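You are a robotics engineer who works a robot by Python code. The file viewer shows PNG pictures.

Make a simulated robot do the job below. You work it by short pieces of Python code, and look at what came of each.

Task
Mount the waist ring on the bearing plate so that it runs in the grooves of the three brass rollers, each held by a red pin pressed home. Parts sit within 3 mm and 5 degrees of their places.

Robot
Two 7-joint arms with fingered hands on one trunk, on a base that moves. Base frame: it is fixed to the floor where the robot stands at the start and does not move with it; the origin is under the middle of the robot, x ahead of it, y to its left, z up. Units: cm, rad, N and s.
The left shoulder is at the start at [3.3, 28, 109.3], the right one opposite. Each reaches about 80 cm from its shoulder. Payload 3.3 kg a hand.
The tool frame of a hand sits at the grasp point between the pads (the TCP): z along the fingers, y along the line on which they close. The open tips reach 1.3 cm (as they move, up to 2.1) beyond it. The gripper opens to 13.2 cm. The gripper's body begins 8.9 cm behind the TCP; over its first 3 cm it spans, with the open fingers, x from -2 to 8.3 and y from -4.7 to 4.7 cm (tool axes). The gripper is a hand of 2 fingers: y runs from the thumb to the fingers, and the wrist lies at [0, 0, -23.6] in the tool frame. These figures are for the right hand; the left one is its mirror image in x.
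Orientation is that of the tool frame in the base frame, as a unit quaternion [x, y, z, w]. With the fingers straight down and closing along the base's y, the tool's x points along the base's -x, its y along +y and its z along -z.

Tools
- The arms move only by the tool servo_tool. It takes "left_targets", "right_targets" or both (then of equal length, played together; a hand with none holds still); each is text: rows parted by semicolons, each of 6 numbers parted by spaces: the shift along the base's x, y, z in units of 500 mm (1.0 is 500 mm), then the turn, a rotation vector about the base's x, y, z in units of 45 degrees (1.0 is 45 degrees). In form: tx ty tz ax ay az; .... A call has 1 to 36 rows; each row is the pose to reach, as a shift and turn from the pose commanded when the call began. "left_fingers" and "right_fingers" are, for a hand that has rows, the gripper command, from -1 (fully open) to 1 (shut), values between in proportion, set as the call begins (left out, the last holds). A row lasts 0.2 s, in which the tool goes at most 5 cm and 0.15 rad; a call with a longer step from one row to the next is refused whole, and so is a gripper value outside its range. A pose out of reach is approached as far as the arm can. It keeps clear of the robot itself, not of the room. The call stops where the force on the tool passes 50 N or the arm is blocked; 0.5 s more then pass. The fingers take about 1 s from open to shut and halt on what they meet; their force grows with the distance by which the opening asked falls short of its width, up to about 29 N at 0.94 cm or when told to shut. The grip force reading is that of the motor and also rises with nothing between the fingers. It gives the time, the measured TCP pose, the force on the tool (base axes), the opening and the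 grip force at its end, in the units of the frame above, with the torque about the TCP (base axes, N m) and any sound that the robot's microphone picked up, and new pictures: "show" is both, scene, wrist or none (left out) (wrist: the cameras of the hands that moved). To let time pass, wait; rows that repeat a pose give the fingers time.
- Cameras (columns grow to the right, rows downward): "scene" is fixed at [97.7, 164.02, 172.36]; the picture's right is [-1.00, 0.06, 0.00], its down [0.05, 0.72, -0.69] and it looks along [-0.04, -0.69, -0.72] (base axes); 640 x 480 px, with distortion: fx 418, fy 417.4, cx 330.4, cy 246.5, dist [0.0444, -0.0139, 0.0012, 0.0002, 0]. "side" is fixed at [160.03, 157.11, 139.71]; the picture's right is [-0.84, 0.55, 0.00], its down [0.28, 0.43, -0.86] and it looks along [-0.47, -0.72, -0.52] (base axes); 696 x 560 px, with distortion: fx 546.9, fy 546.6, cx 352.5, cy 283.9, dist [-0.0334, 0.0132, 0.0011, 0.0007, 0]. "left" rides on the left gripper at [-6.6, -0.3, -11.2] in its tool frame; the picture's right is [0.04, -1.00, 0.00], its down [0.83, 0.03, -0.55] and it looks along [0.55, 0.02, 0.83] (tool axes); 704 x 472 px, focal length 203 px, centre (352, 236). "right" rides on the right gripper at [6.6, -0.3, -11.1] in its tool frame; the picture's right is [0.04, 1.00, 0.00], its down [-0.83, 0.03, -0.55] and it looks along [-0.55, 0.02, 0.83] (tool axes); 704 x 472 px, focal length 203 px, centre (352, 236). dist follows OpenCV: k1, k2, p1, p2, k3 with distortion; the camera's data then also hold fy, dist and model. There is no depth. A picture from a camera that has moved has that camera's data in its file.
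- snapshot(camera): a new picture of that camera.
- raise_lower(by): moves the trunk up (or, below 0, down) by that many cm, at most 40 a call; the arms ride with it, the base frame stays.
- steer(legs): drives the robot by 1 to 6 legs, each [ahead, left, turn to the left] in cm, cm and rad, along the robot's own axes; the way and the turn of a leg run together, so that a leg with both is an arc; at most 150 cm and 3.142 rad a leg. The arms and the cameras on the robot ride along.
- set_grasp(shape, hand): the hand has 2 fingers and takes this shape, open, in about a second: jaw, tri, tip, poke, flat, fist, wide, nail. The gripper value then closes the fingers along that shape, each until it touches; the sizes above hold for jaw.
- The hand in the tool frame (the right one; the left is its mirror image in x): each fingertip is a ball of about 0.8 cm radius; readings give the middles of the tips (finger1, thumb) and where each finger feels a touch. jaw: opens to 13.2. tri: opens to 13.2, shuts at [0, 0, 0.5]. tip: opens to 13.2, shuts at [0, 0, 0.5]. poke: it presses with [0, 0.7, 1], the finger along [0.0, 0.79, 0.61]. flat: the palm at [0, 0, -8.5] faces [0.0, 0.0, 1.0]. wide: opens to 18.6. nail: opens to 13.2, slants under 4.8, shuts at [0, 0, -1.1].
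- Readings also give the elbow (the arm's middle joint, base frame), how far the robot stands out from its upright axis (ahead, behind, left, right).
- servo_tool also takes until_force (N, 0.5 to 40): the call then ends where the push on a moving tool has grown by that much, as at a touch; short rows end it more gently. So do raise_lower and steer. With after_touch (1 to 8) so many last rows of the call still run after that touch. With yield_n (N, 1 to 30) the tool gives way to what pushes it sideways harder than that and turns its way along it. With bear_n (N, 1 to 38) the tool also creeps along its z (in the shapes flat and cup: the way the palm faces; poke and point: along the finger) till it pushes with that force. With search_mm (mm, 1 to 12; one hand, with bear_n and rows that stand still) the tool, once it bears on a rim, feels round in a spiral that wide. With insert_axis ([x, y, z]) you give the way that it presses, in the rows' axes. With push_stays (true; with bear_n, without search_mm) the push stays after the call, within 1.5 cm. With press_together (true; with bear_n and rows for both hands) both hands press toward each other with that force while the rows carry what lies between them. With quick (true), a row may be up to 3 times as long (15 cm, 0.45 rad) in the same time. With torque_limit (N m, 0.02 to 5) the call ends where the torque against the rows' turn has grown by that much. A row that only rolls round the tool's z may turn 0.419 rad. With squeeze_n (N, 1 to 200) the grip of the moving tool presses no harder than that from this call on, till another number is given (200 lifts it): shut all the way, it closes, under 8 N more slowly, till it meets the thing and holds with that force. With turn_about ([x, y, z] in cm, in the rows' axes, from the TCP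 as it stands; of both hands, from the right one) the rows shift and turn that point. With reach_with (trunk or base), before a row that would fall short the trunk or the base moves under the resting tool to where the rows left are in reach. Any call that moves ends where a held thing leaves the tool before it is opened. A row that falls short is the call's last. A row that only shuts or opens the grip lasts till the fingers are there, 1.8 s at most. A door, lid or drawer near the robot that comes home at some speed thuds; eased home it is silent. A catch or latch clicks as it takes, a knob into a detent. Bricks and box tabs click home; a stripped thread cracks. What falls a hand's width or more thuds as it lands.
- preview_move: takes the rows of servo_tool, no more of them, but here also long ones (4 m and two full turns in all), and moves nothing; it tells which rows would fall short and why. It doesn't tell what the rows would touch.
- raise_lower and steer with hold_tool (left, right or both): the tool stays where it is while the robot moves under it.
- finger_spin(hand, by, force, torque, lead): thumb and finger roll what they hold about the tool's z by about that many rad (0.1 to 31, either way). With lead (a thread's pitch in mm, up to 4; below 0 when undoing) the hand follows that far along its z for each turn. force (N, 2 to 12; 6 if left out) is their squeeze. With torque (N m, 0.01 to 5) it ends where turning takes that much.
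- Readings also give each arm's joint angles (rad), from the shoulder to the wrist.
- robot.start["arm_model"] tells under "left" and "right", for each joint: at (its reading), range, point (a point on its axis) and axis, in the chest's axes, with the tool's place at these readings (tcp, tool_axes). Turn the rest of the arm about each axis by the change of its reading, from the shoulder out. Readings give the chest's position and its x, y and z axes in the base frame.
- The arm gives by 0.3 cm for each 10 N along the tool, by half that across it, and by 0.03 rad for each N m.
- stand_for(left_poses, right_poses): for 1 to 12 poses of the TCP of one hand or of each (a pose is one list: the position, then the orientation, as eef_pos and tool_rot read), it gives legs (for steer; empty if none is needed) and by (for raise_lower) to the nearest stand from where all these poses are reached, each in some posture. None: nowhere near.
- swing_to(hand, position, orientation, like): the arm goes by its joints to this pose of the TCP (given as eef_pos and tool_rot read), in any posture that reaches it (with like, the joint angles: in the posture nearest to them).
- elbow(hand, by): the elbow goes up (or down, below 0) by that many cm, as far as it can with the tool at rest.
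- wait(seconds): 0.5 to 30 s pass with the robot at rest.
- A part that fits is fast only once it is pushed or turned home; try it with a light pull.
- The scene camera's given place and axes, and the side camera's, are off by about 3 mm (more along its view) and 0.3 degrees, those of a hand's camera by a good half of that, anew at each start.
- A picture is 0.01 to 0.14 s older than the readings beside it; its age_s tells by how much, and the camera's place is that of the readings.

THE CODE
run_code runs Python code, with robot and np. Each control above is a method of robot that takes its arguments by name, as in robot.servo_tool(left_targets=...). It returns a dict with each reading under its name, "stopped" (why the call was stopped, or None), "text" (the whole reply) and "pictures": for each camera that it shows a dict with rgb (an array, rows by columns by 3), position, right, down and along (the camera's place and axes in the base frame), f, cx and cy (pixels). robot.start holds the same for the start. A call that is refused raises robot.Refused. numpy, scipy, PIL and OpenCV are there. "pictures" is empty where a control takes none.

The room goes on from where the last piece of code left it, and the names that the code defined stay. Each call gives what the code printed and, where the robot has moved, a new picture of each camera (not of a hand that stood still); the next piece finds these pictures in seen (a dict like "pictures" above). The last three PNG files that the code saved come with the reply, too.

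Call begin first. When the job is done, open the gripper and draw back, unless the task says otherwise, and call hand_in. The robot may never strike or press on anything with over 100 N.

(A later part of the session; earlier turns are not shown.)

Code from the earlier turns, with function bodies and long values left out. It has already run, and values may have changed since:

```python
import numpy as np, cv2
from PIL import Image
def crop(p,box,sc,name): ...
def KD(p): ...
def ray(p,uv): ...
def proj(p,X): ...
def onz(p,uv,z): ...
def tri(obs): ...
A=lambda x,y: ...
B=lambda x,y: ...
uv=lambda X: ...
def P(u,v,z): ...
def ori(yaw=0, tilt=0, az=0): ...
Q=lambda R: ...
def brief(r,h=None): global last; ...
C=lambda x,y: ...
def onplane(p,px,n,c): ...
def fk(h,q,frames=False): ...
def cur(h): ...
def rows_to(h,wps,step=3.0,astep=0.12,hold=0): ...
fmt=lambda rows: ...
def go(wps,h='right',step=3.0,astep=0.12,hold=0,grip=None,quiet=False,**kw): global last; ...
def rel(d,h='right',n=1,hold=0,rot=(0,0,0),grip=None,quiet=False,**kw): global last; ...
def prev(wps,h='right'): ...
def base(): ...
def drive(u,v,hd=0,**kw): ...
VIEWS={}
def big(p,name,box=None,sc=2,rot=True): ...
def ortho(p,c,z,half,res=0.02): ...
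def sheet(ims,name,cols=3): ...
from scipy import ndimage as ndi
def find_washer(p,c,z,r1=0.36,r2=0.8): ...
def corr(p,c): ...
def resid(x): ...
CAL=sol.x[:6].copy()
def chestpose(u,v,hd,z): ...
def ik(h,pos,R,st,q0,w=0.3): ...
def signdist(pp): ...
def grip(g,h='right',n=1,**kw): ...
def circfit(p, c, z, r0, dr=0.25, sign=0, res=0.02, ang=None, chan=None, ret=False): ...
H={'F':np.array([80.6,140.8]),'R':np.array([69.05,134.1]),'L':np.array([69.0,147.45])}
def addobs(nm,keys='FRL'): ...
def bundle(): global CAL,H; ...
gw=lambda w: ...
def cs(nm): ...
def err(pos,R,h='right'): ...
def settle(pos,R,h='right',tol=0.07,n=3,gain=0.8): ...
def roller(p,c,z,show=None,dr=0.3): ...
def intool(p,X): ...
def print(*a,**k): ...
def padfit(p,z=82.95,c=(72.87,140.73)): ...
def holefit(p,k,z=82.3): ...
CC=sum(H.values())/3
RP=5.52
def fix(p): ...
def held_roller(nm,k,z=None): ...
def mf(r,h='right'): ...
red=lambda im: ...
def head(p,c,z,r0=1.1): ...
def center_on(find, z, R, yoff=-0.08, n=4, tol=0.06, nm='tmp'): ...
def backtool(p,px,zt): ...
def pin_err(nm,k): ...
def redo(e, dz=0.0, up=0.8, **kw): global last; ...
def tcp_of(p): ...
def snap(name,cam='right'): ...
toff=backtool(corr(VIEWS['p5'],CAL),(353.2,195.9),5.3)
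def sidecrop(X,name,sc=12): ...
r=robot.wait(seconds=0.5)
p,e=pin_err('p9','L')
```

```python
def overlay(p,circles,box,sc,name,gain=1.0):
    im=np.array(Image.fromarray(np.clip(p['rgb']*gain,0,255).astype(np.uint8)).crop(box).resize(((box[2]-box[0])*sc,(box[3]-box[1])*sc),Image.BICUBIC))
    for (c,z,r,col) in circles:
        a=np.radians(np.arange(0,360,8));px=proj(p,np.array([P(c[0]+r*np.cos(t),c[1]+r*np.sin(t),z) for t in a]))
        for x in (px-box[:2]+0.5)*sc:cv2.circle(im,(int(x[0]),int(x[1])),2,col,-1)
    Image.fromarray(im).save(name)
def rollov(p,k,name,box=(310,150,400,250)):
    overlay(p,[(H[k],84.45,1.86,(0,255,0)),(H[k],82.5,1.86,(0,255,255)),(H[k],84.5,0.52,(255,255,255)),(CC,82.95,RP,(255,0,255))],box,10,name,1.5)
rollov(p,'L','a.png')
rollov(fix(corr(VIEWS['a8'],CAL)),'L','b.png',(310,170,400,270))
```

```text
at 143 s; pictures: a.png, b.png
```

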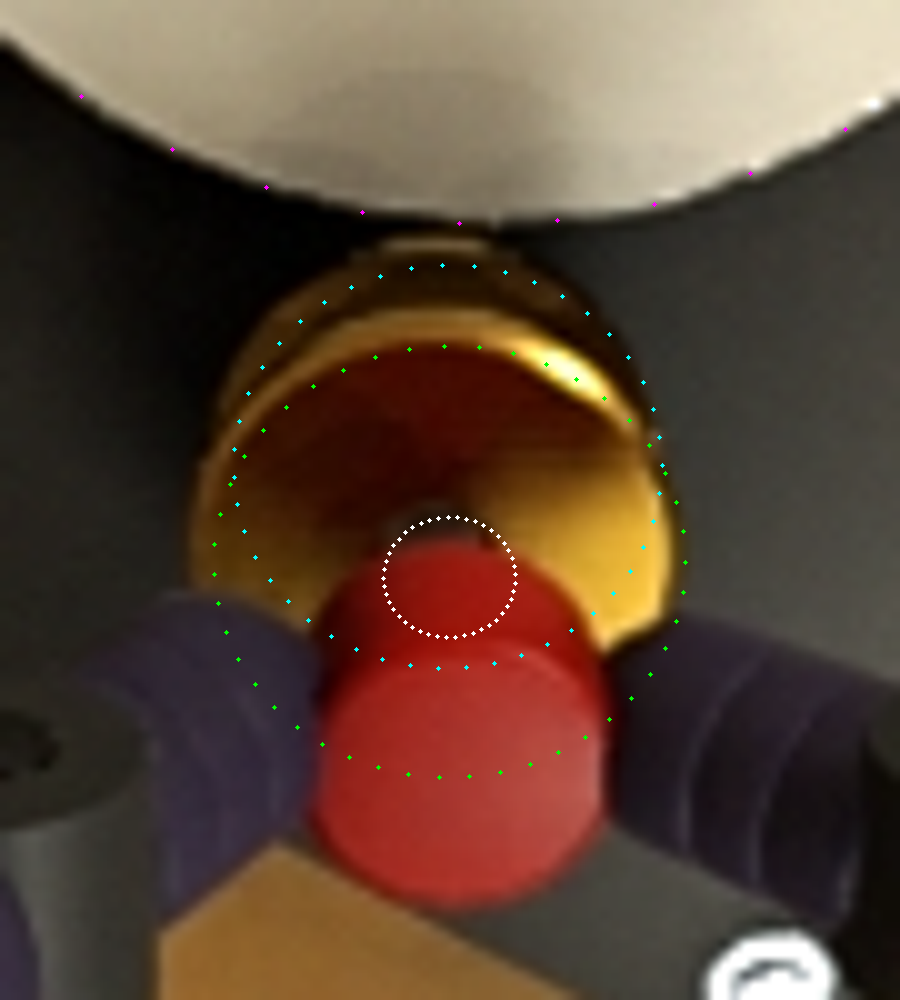

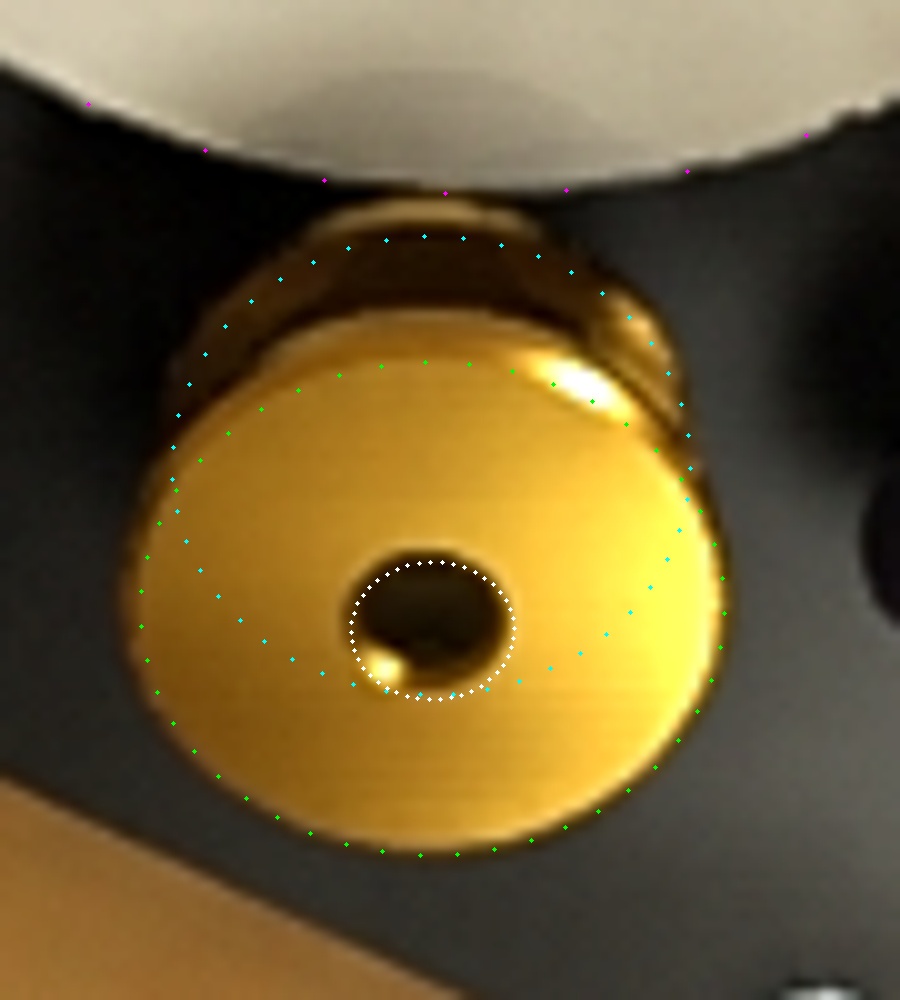

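```python
rel((0,0,0.2),n=1,hold=1,quiet=True)
r=rel((-0.25,0.05,0),n=3,hold=2);print(mf(r))
p=fix(cs('p9'));rollov(p,'L','a.png')
r=rel((0,0,-1.5),n=10,hold=2,until_force=5);print(mf(r))
r=robot.wait(seconds=0.5);brief(r,'right');print(mf(r))
p=fix(cs('p10'));rollov(p,'L','b.png');print(p['tcp'][0])
```

```text
t=144.6 stopped=None base(uv)=[ 37.266 130.296] hd=0.799 chest=[ 37.691 130.713 124.02 ]
 right: [ 68.92  147.525  87.65 ] F=[ 0.782 -0.488  1.9  ] M=[-0.022  0.035 -0.01 ] w=1.8 g=18.1 q=[1.698, 0.122, -1.976, 1.751, -1.168, 0.035, 0.316] elb=[ 79.706 132.358 126.44 ]
[ 0.534 -0.032  1.59 ]
t=145.8 stopped=stopped in row 3 (right hand): the force on the tool changed by as much as was asked; the commanded pose now lies on the row's line, as far along as the tool got base(uv)=[ 37.266 130.296] hd=0.799 chest=[ 37.691 130.713 124.02 ]
 right: [ 68.86  147.548  87.63 ] F=[ 1.54  -0.565  1.5  ] M=[-0.004 -0.022 -0.01 ] w=1.8 g=17.9 q=[1.696, 0.12, -1.974, 1.749, -1.168, 0.035, 0.318] elb=[ 80.047 132.507 125.96 ]
None
t=146.3 stopped=None base(uv)=[ 37.266 130.296] hd=0.799 chest=[ 37.691 130.713 124.02 ]
 right: [ 68.86  147.548  87.63 ] F=[1.467 0.67  1.9  ] M=[-0.006  0.019  0.   ] w=1.8 g=18.1 q=[1.696, 0.12, -1.974, 1.751, -1.168, 0.035, 0.318] elb=[ 80.047 132.507 125.96 ]
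[ 1.291 -0.171  1.75 ]
[ 68.942 147.513  87.723]
at 146 s; pictures: scene, side, a.png, b.png
```

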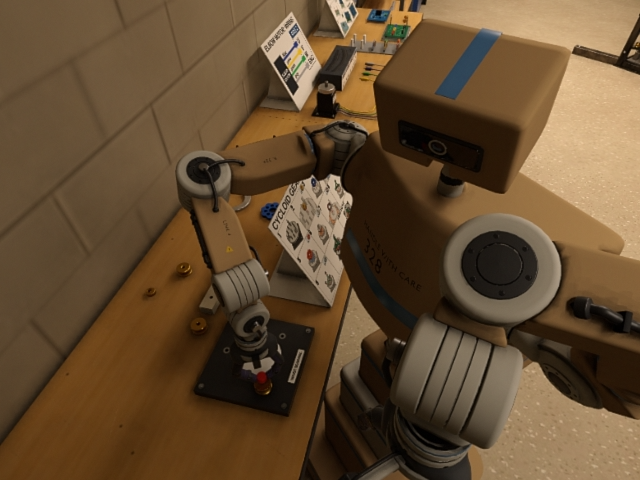

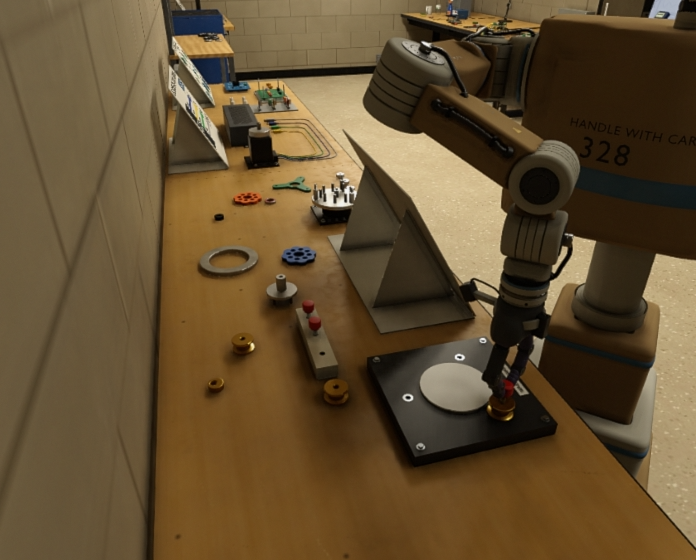

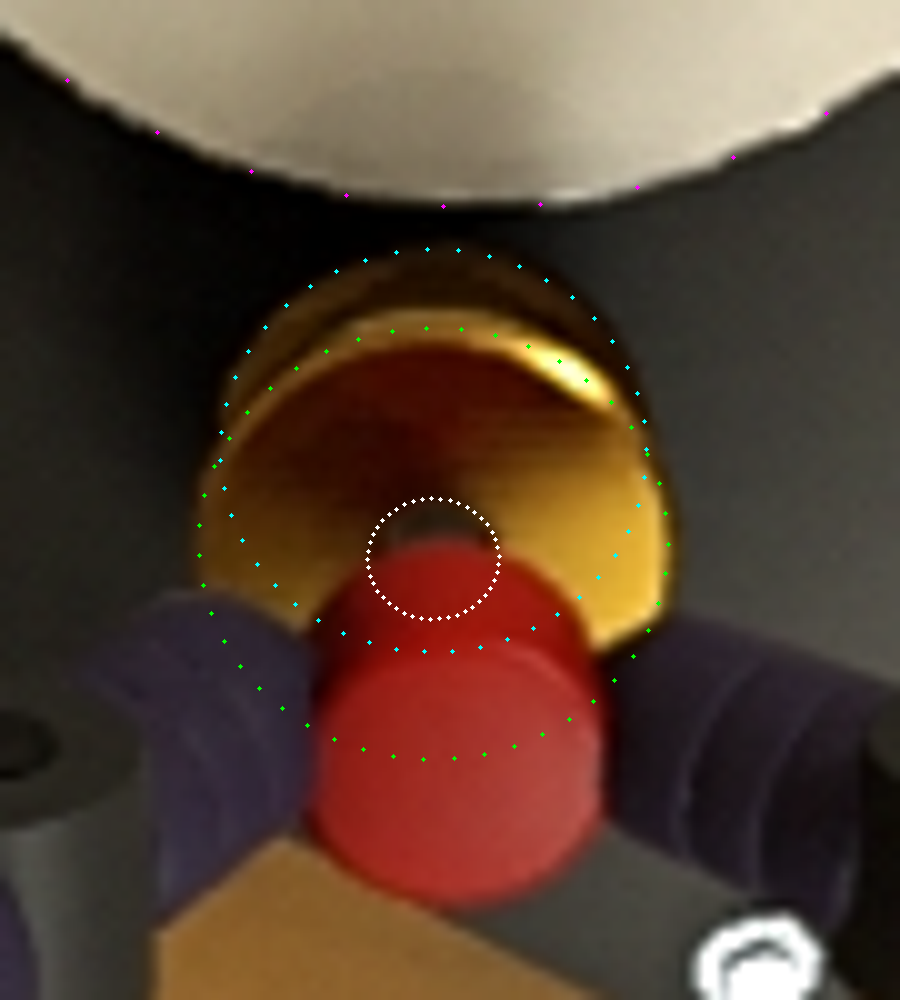

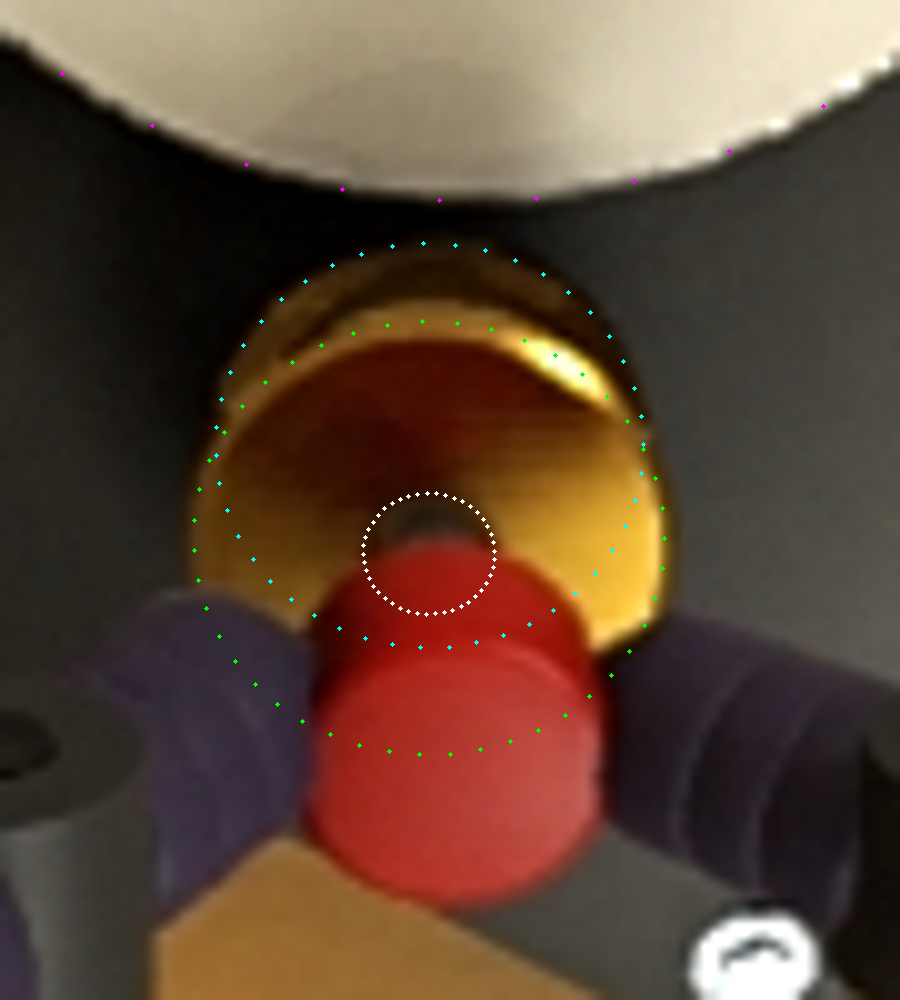

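```python
r=rel((0.1,-0.05,0),n=2,hold=2);print(mf(r))
p=fix(cs('p11'));rollov(p,'L','a.png');print(p['tcp'][0])
r=rel((0,0,0),n=5,bear_n=14,search_mm=2.5,squeeze_n=24);print(mf(r))
p=fix(cs('p12'));rollov(p,'L','b.png');print(p['tcp'][0]);sidecrop((*H['L'],85.5),'c.png')
```

```text
t=147.5 stopped=None base(uv)=[ 37.263 130.306] hd=0.799 chest=[ 37.669 130.716 124.02 ]
 right: [ 68.91 147.49  87.64] F=[0.303 1.038 1.8  ] M=[-0.009  0.029 -0.01 ] w=1.83 g=18.1 q=[1.696, 0.124, -1.974, 1.752, -1.168, 0.033, 0.316] elb=[ 80.109 132.244 126.03 ]
[-0.103  0.429  1.09 ]
[ 69.    147.454  87.735]
t=164.4 stopped=None base(uv)=[ 37.266 130.296] hd=0.799 chest=[ 37.633 130.663 124.04 ]
 right: [ 68.915 147.607  87.7  ] F=[ 1.618 -1.483  7.9  ] M=[-0.05   0.026 -0.03 ] w=1.71 g=23.8 q=[1.681, 0.124, -1.955, 1.74, -1.187, 0.024, 0.305] elb=[ 80.221 132.321 125.82 ]
  >> ['the right tool went since the first touch: [-0.01, 0.1, -0.02]']
[0.911 0.37  4.02 ]
[ 68.976 147.573  87.669]
at 164 s; pictures: scene, side, a.png, b.png, c.png
```

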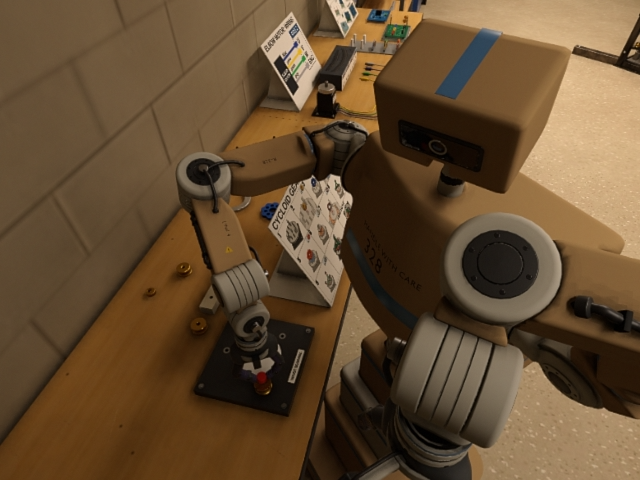

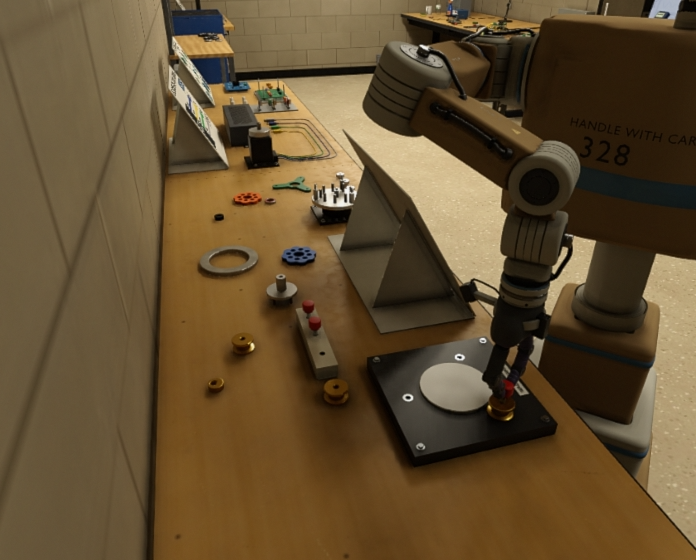

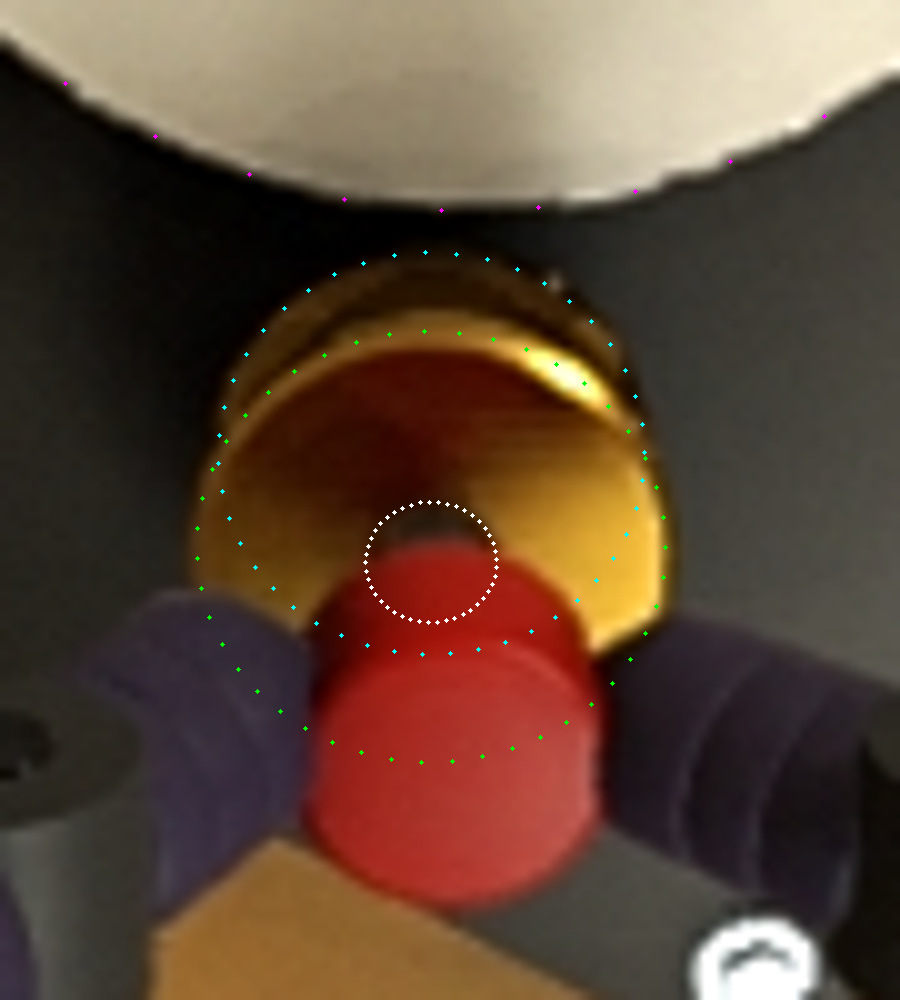

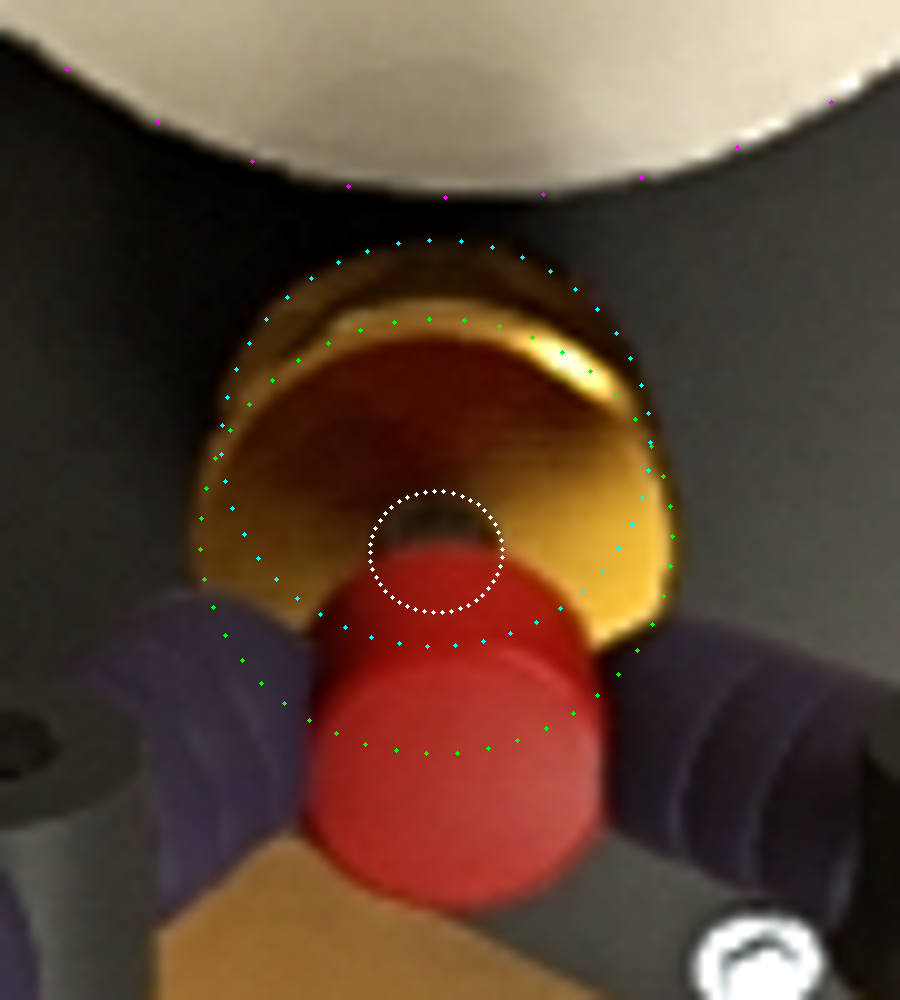

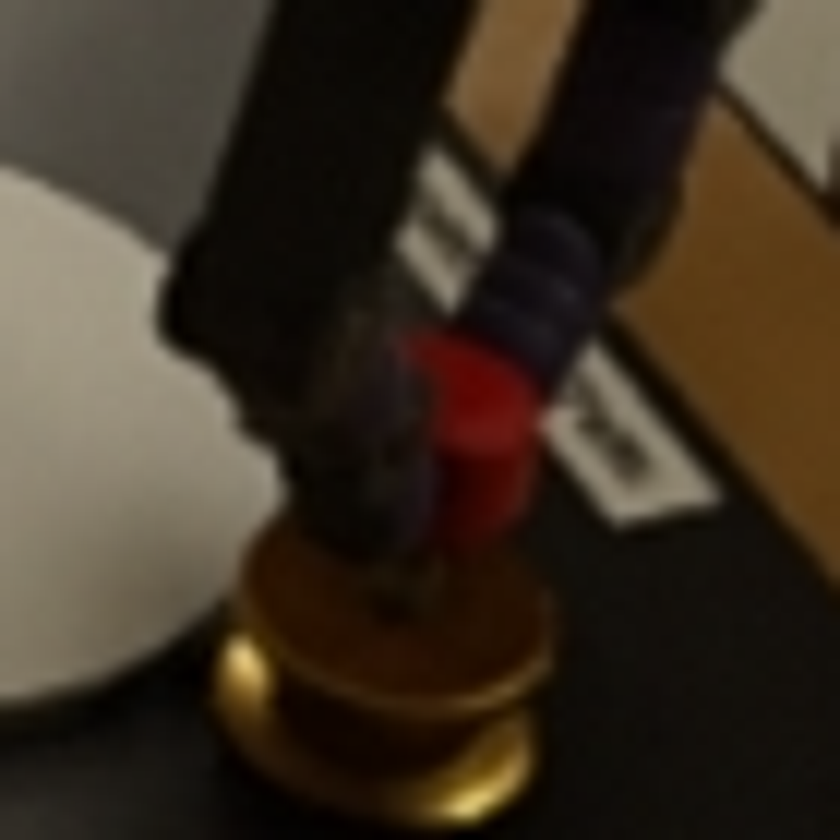

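```python
def roller_near(p,k):
    # roller's place from its two side outlines and the near edge of its top face
    c=H[k];d=c-uv(p['position'])[:2];az=np.degrees(np.arctan2(d[1],d[0]));ex=d/np.linalg.norm(d);ey=np.array([-ex[1],ex[0]])
    def edge(ang,z,r0,dr,sign):
        rs=r0+np.arange(-dr,dr,0.005);out=[]
        g=ndi.gaussian_filter(p['rgb'].astype(np.float32),(0.5,0.5,0));g=g[...,0]-g[...,2] if sign<0 else g[...,1]
        for a in np.radians(az+np.array(ang)):
            px=proj(p,np.array([P(c[0]+r*np.cos(a),c[1]+r*np.sin(a),z) for r in rs]))
            v=ndi.map_coordinates(g,[px[:,1],px[:,0]],order=3);out.append(rs[(sign*np.gradient(v)).argmax()])
        return np.median(out)
    l=edge(np.arange(85,111,5),84.3,1.9,0.35,-1);r=edge(-np.arange(85,111,5),84.3,1.9,0.35,-1)
    n=edge(np.arange(165,196,5),84.5,1.85,0.28,1)
    return ex,ey,n,(l-r)/2,(l+r)/2
for nm in ['a8','p7','p8','p9','p10','p11','p12']:
    print(nm,np.round(roller_near(fix(corr(VIEWS[nm],CAL)),'L')[2:],3))
r=rel((0,0,0.55),n=2,hold=2);print(mf(r))
p=fix(cs('p13'));print(np.round(roller_near(p,'L')[2:],3),p['tcp'][0]);rollov(p,'L','a.png')
```

```text
a8 [ 2.05  -0.055  1.915]
p7 [ 1.96  -0.07   1.898]
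p8 [ 1.93  -0.126  1.911]
p9 [ 1.76  -0.011  1.891]
p10 [ 1.755 -0.016  1.894]
p11 [ 1.76  -0.024  1.896]
p12 [ 1.75  -0.044  1.901]
t=165.5 stopped=None base(uv)=[ 37.263 130.306] hd=0.799 chest=[ 37.707 130.728 124.02 ]
 right: [ 68.929 147.528  87.82 ] F=[-0.346  0.101 -5.4  ] M=[-0.038 -0.012 -0.03 ] w=1.69 g=23.8 q=[1.684, 0.127, -1.951, 1.745, -1.19, 0.028, 0.309] elb=[ 79.822 132.321 125.86 ]
[ 0.039 -0.491 -4.39 ]
[ 1.76  -0.019  1.891] [ 69.015 147.513  87.772]
at 166 s; pictures: scene, side, a.png
```

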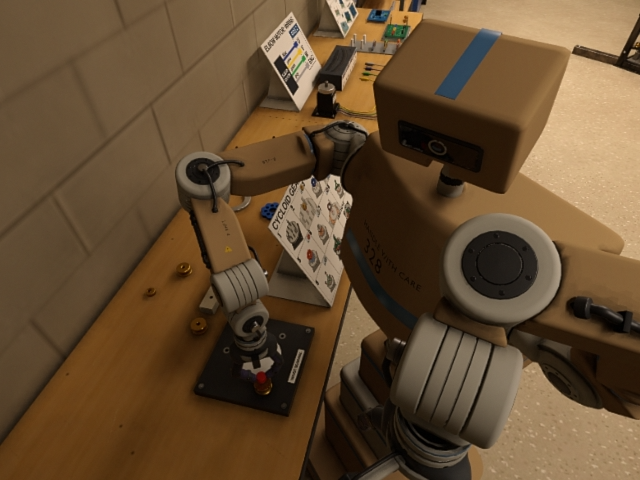

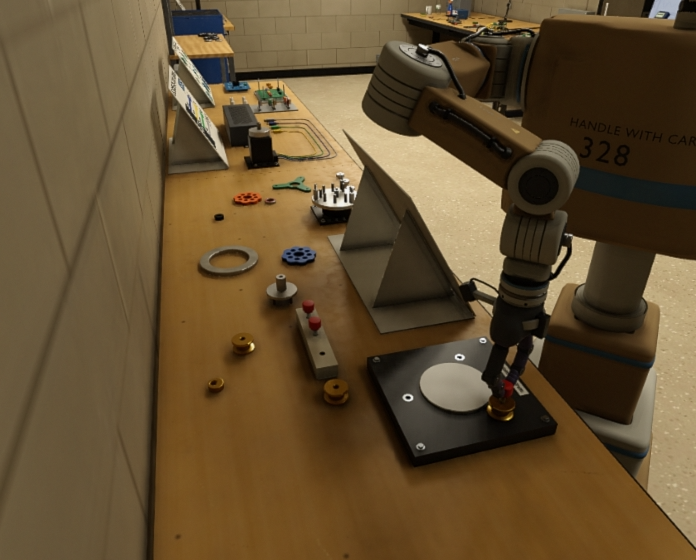

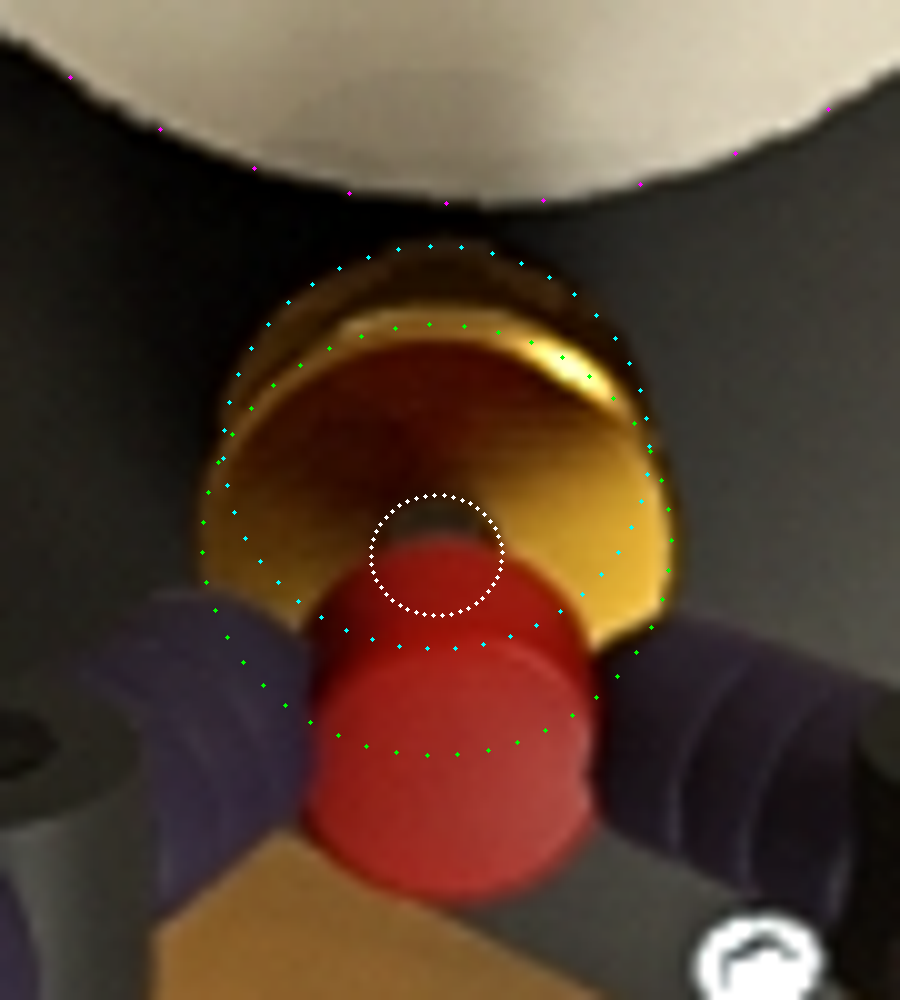

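```python
r=rel((0,0,-0.5),n=3,hold=2);print(mf(r))
for i in range(4):
    r=rel((0,0,-0.2),n=2,hold=3);f=mf(r);print(f,r['right_fingertips'])
    if f[2]>22:break
p=fix(cs('p13'));print(p['tcp'][0]);rollov(p,'L','a.png');sidecrop((*H['L'],85.5),'c.png')
```

```text
t=166.6 stopped=None base(uv)=[ 37.266 130.296] hd=0.799 chest=[ 37.659 130.682 124.03 ]
 right: [ 68.915 147.439  87.58 ] F=[ 0.348 -1.777  5.5  ] M=[-0.044  0.007 -0.02 ] w=1.73 g=23.8 q=[1.681, 0.126, -1.953, 1.742, -1.19, 0.024, 0.307] elb=[ 79.753 132.342 125.41 ]
[ 0.709 -0.658  4.97 ]
t=167.7 stopped=None base(uv)=[ 37.266 130.296] hd=0.799 chest=[ 37.643 130.666 124.03 ]
 right: [ 68.913 147.48   87.55 ] F=[ 0.139 -1.109  7.4  ] M=[-0.005  0.051 -0.01 ] w=1.76 g=24.1 q=[1.679, 0.124, -1.953, 1.738, -1.189, 0.024, 0.305] elb=[ 79.753 132.342 125.41 ]
[ 0.799 -1.478  7.84 ] [[-0.02, 1.5, 0.4], [-0.02, -1.51, 0.45]]
t=168.8 stopped=None base(uv)=[ 37.266 130.296] hd=0.799 chest=[ 37.656 130.691 124.13 ]
 right: [ 68.876 147.532  87.51 ] F=[ 1.815 -1.107 13.3  ] M=[-0.041 -0.002  0.   ] w=1.8 g=24.1 q=[1.677, 0.124, -1.955, 1.737, -1.187, 0.021, 0.304] elb=[ 80.131 132.24  125.98 ]
[ 1.001 -1.321 12.85 ] [[-0.02, 1.5, 0.4], [-0.02, -1.51, 0.45]]
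t=169.9 stopped=None base(uv)=[ 37.266 130.296] hd=0.799 chest=[ 37.672 130.707 124.13 ]
 right: [ 68.895 147.538  87.29 ] F=[ 0.4   -0.608  9.5  ] M=[-0.022  0.004 -0.01 ] w=1.8 g=23.4 q=[1.67, 0.124, -1.958, 1.731, -1.183, 0.017, 0.3] elb=[ 80.041 132.558 125.53 ]
[ 1.088 -1.43   9.91 ] [[-0.02, 1.5, 0.4], [-0.02, -1.51, 0.45]]
t=171.0 stopped=None base(uv)=[ 37.266 130.296] hd=0.799 chest=[ 37.678 130.687 124.13 ]
 right: [ 68.918 147.597  86.88 ] F=[ 0.784 -2.165 10.3  ] M=[-0.063  0.001  0.02 ] w=1.76 g=24.3 q=[1.665, 0.12, -1.962, 1.724, -1.18, 0.014, 0.297] elb=[ 79.738 132.222 125.28 ]
[ 2.052 -2.165 11.48 ] [[-0.02, 1.5, 0.4], [-0.02, -1.51, 0.45]]
[ 68.992 147.612  87.06 ]
at 171 s; pictures: scene, right, side, a.png, c.png
```

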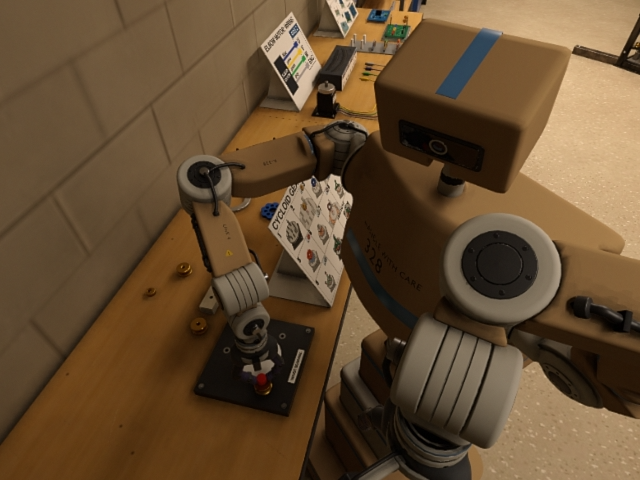

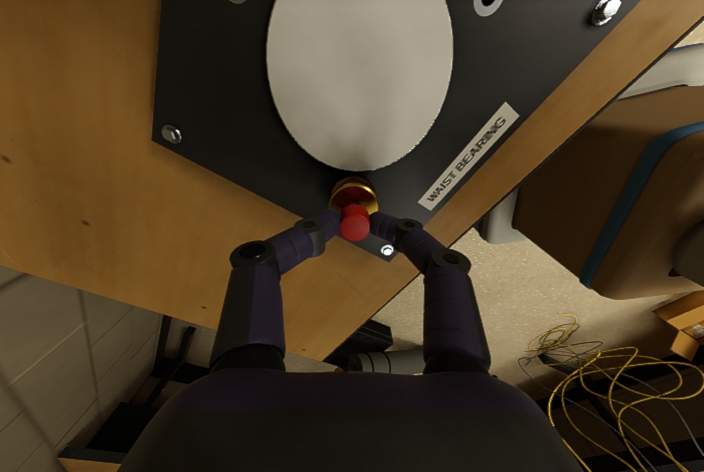

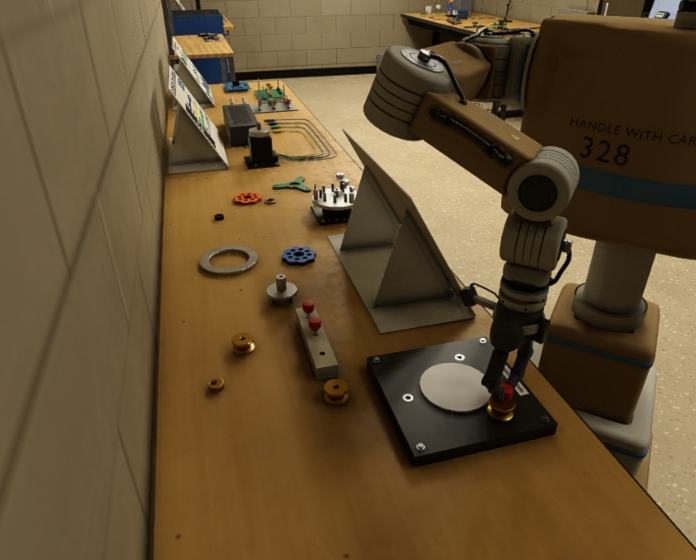

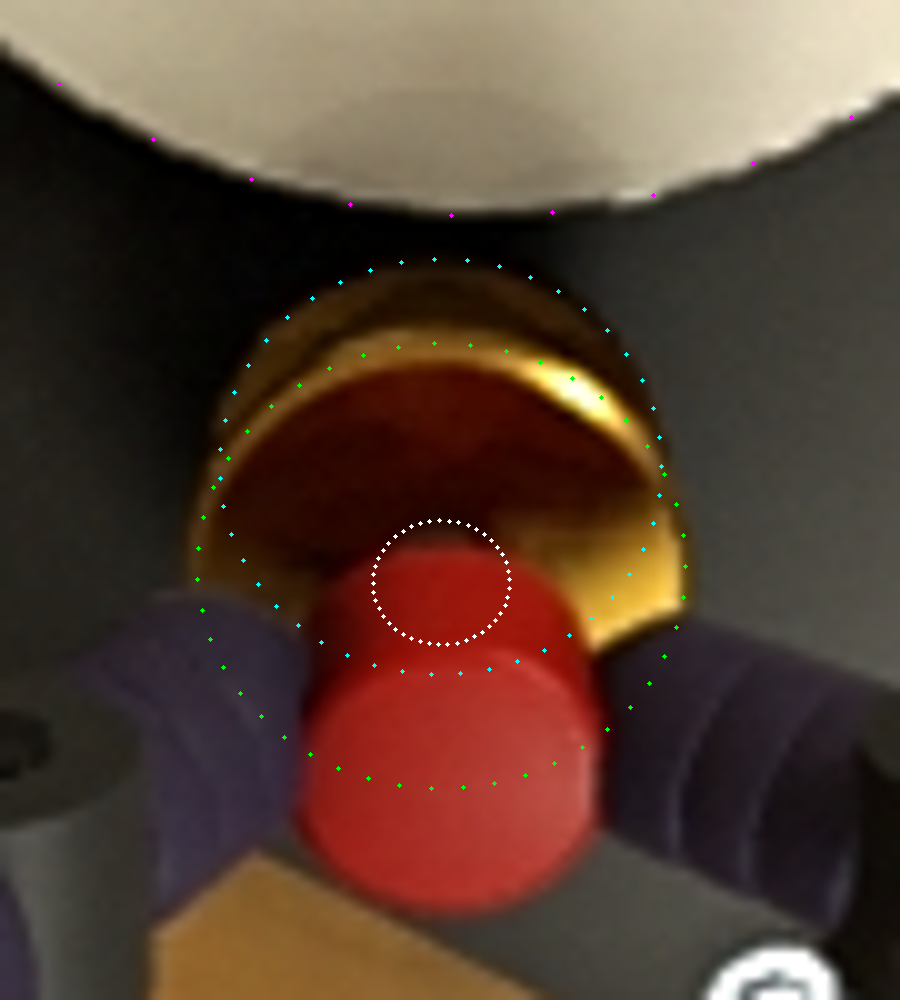

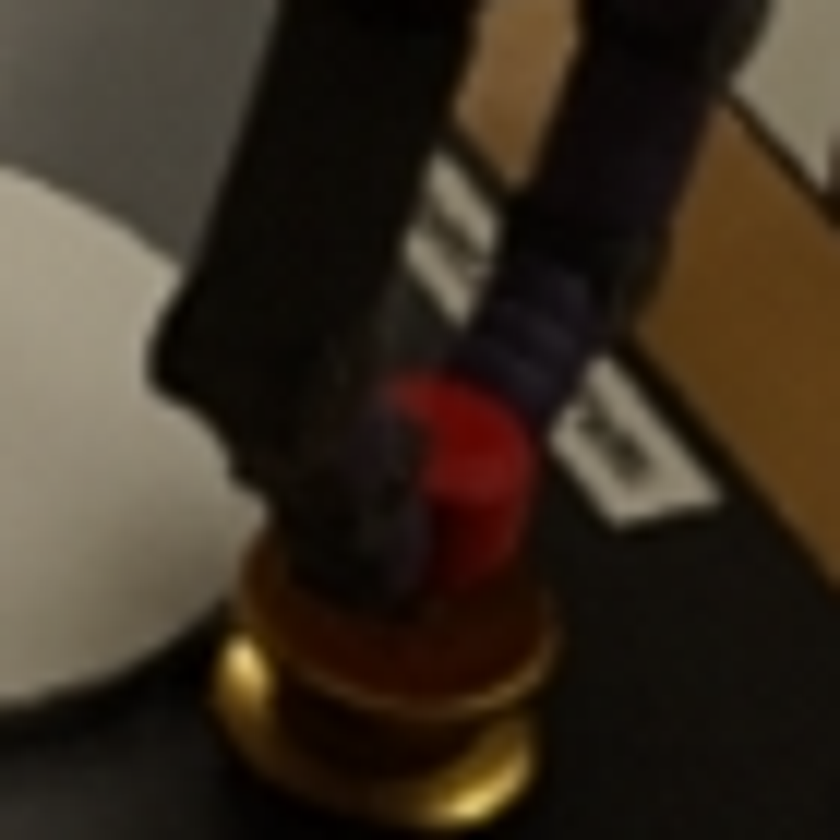

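```python
def press(maxf=23,n=8,d=0.2):
    f=np.zeros(3)
    for i in range(n):
        lat=np.clip(f[:2]*0.015,-0.06,0.06)
        r=rel((lat[0],lat[1],-d),n=2,hold=3,quiet=True);f=mf(r);print(cur('right')[0],f,r['right_fingertips'],r['right_width'])
        if f[2]>maxf:break
press()
p=fix(cs('p14'));print(p['tcp'][0]);rollov(p,'L','a.png');sidecrop((*H['L'],85.5),'c.png')
```

```text
[ 68.915 147.638  86.69 ] [ 2.487 -1.012 11.19 ] [[-0.02, 1.5, 0.4], [-0.02, -1.51, 0.45]] 1.76
[ 68.819 147.577  86.7  ] [ 3.223 -1.955 12.9  ] [[-0.02, 1.5, 0.4], [-0.02, -1.51, 0.45]] 1.76
[ 68.982 147.492  86.44 ] [ 1.792 -1.838 11.6  ] [[-0.02, 1.5, 0.4], [-0.02, -1.51, 0.45]] 1.76
  >> ['heard: snap']
[ 68.94  147.594  86.19 ] [ 1.544 -0.846 10.89 ] [[-0.02, 1.5, 0.4], [-0.02, -1.51, 0.45]] 1.78
[ 68.991 147.599  86.14 ] [-0.777 -1.732 15.21 ] [[-0.02, 1.5, 0.4], [-0.02, -1.37, 0.4]] 1.78
[ 68.995 147.485  86.2  ] [ 0.688 -2.593 20.99 ] [[0.02, 1.67, 0.34], [-0.02, -1.37, 0.4]] 1.84
[ 69.014 147.491  86.16 ] [ 1.001 -2.621 23.92 ] [[0.02, 1.67, 0.34], [-0.02, -1.37, 0.4]] 1.88
[ 69.125 147.566  86.096]
at 179 s; pictures: scene, right, side, a.png, c.png
```

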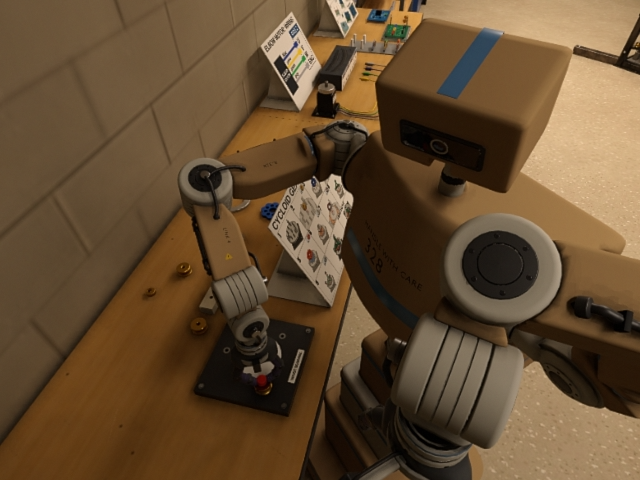

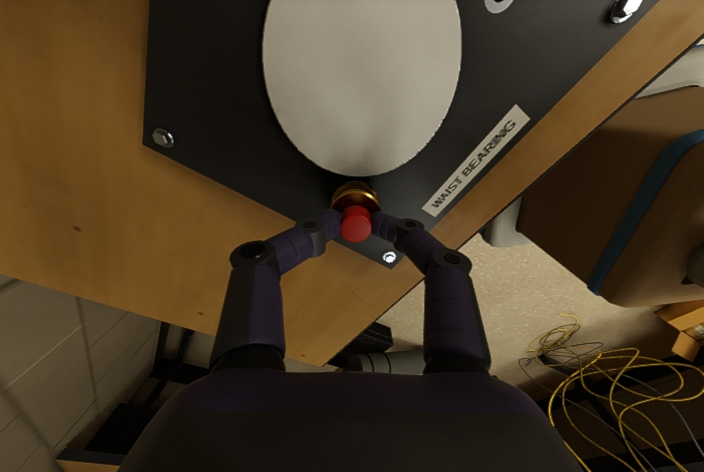

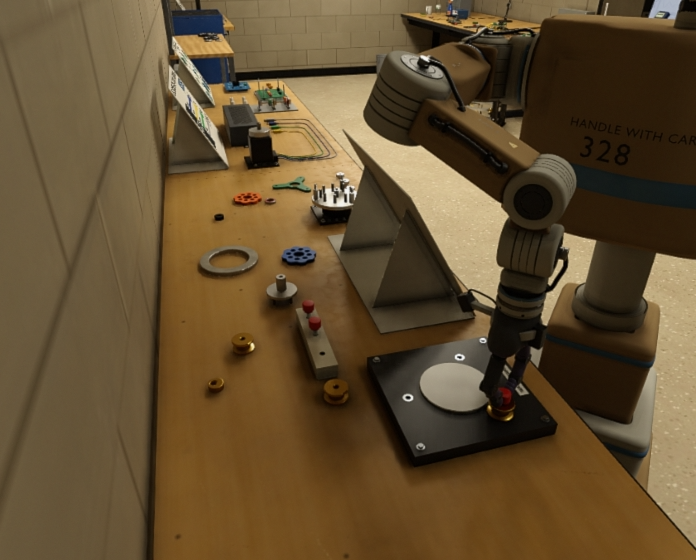

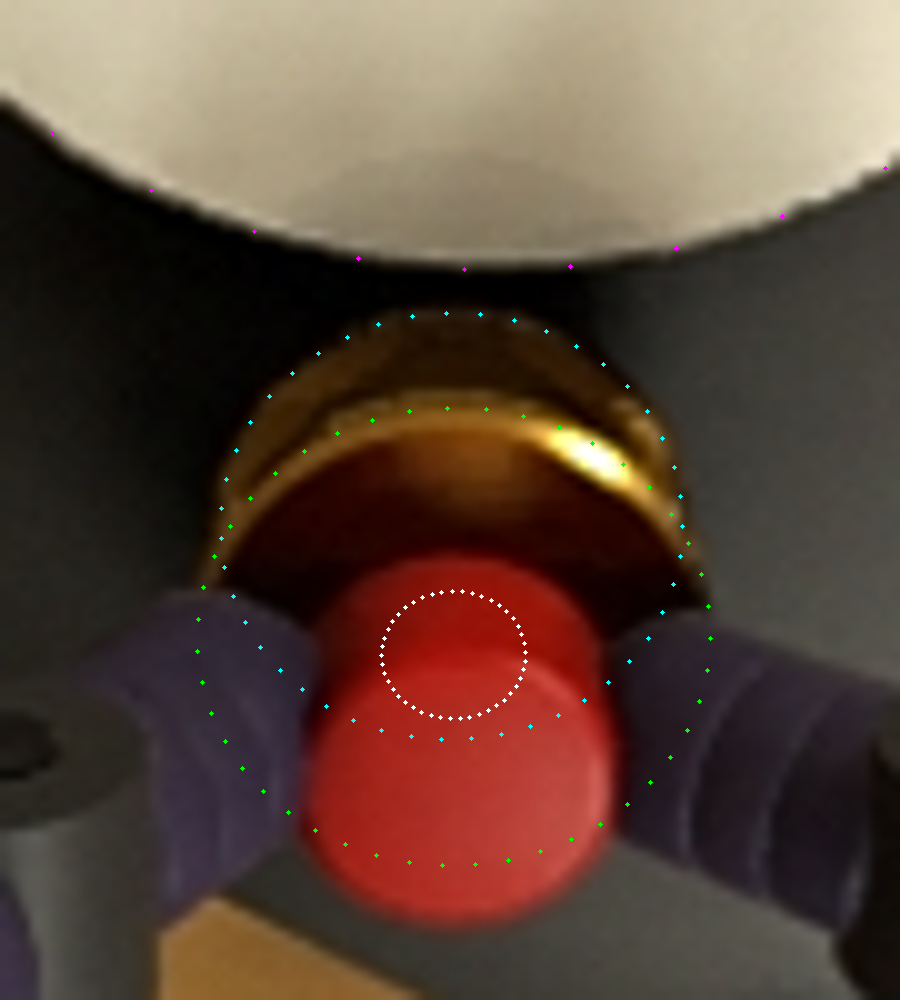

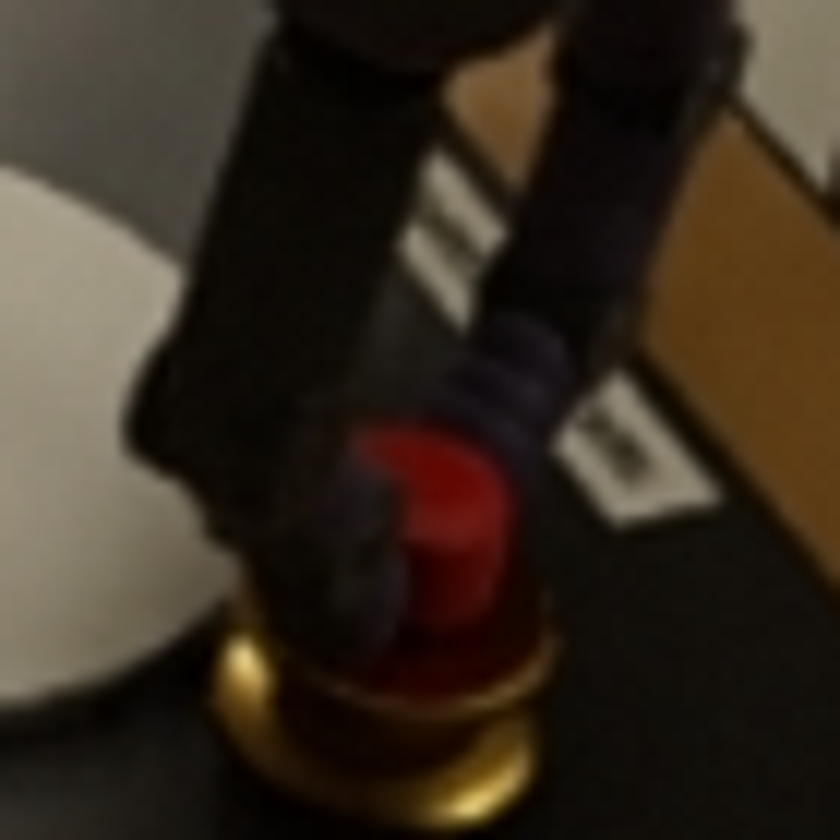

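```python
r=rel((0,0,0.55),n=3,hold=2);print(mf(r))
grip(gw(5.8));rel((0,0,4),n=4,hold=2)
p=fix(cs('p15'));rollov(p,'L','a.png');sidecrop((*H['L'],85.5),'c.png')
print([ (z,head(p,H['L'],z,1.03)[0]-H['L']) for z in (86.2,86.4,86.6)])
```

```text
t=179.8 stopped=None base(uv)=[ 37.263 130.306] hd=0.799 chest=[ 37.585 130.648 124.07 ]
 right: [ 69.02  147.472  86.25 ] F=[ 0.084 -0.602 11.   ] M=[-0.037  0.051 -0.02 ] w=1.87 g=24.4 q=[1.644, 0.124, -1.972, 1.712, -1.169, -0.003, 0.279] elb=[ 80.114 132.392 124.7  ]
[ 0.286 -0.445 11.08 ]
t=181.8 stopped=None base(uv)=[ 37.263 130.306] hd=0.799 chest=[ 37.72  130.753 124.12 ]
 right: [ 69.088 147.556  86.23 ] F=[ 0.12  -0.382  0.6  ] M=[-0.01  -0.003  0.   ] w=5.77 g=0.1 q=[1.646, 0.122, -1.97, 1.714, -1.173, -0.002, 0.283] elb=[ 80.168 132.388 124.82 ]
t=183.1 stopped=None base(uv)=[ 37.266 130.296] hd=0.799 chest=[ 37.713 130.741 124.12 ]
 right: [ 68.853 147.336  89.78 ] F=[-0.18   0.572  0.4  ] M=[0.001 0.032 0.   ] w=5.77 g=0.1 q=[1.721, 0.145, -1.911, 1.784, -1.23, 0.058, 0.328] elb=[ 80.305 131.918 127.12 ]
[(86.2, array([-0.024,  0.041])), (86.4, array([ 0.027, -0.038])), (86.6, array([ 0.069, -0.114]))]
at 183 s; pictures: scene, right, side, a.png, c.png
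```

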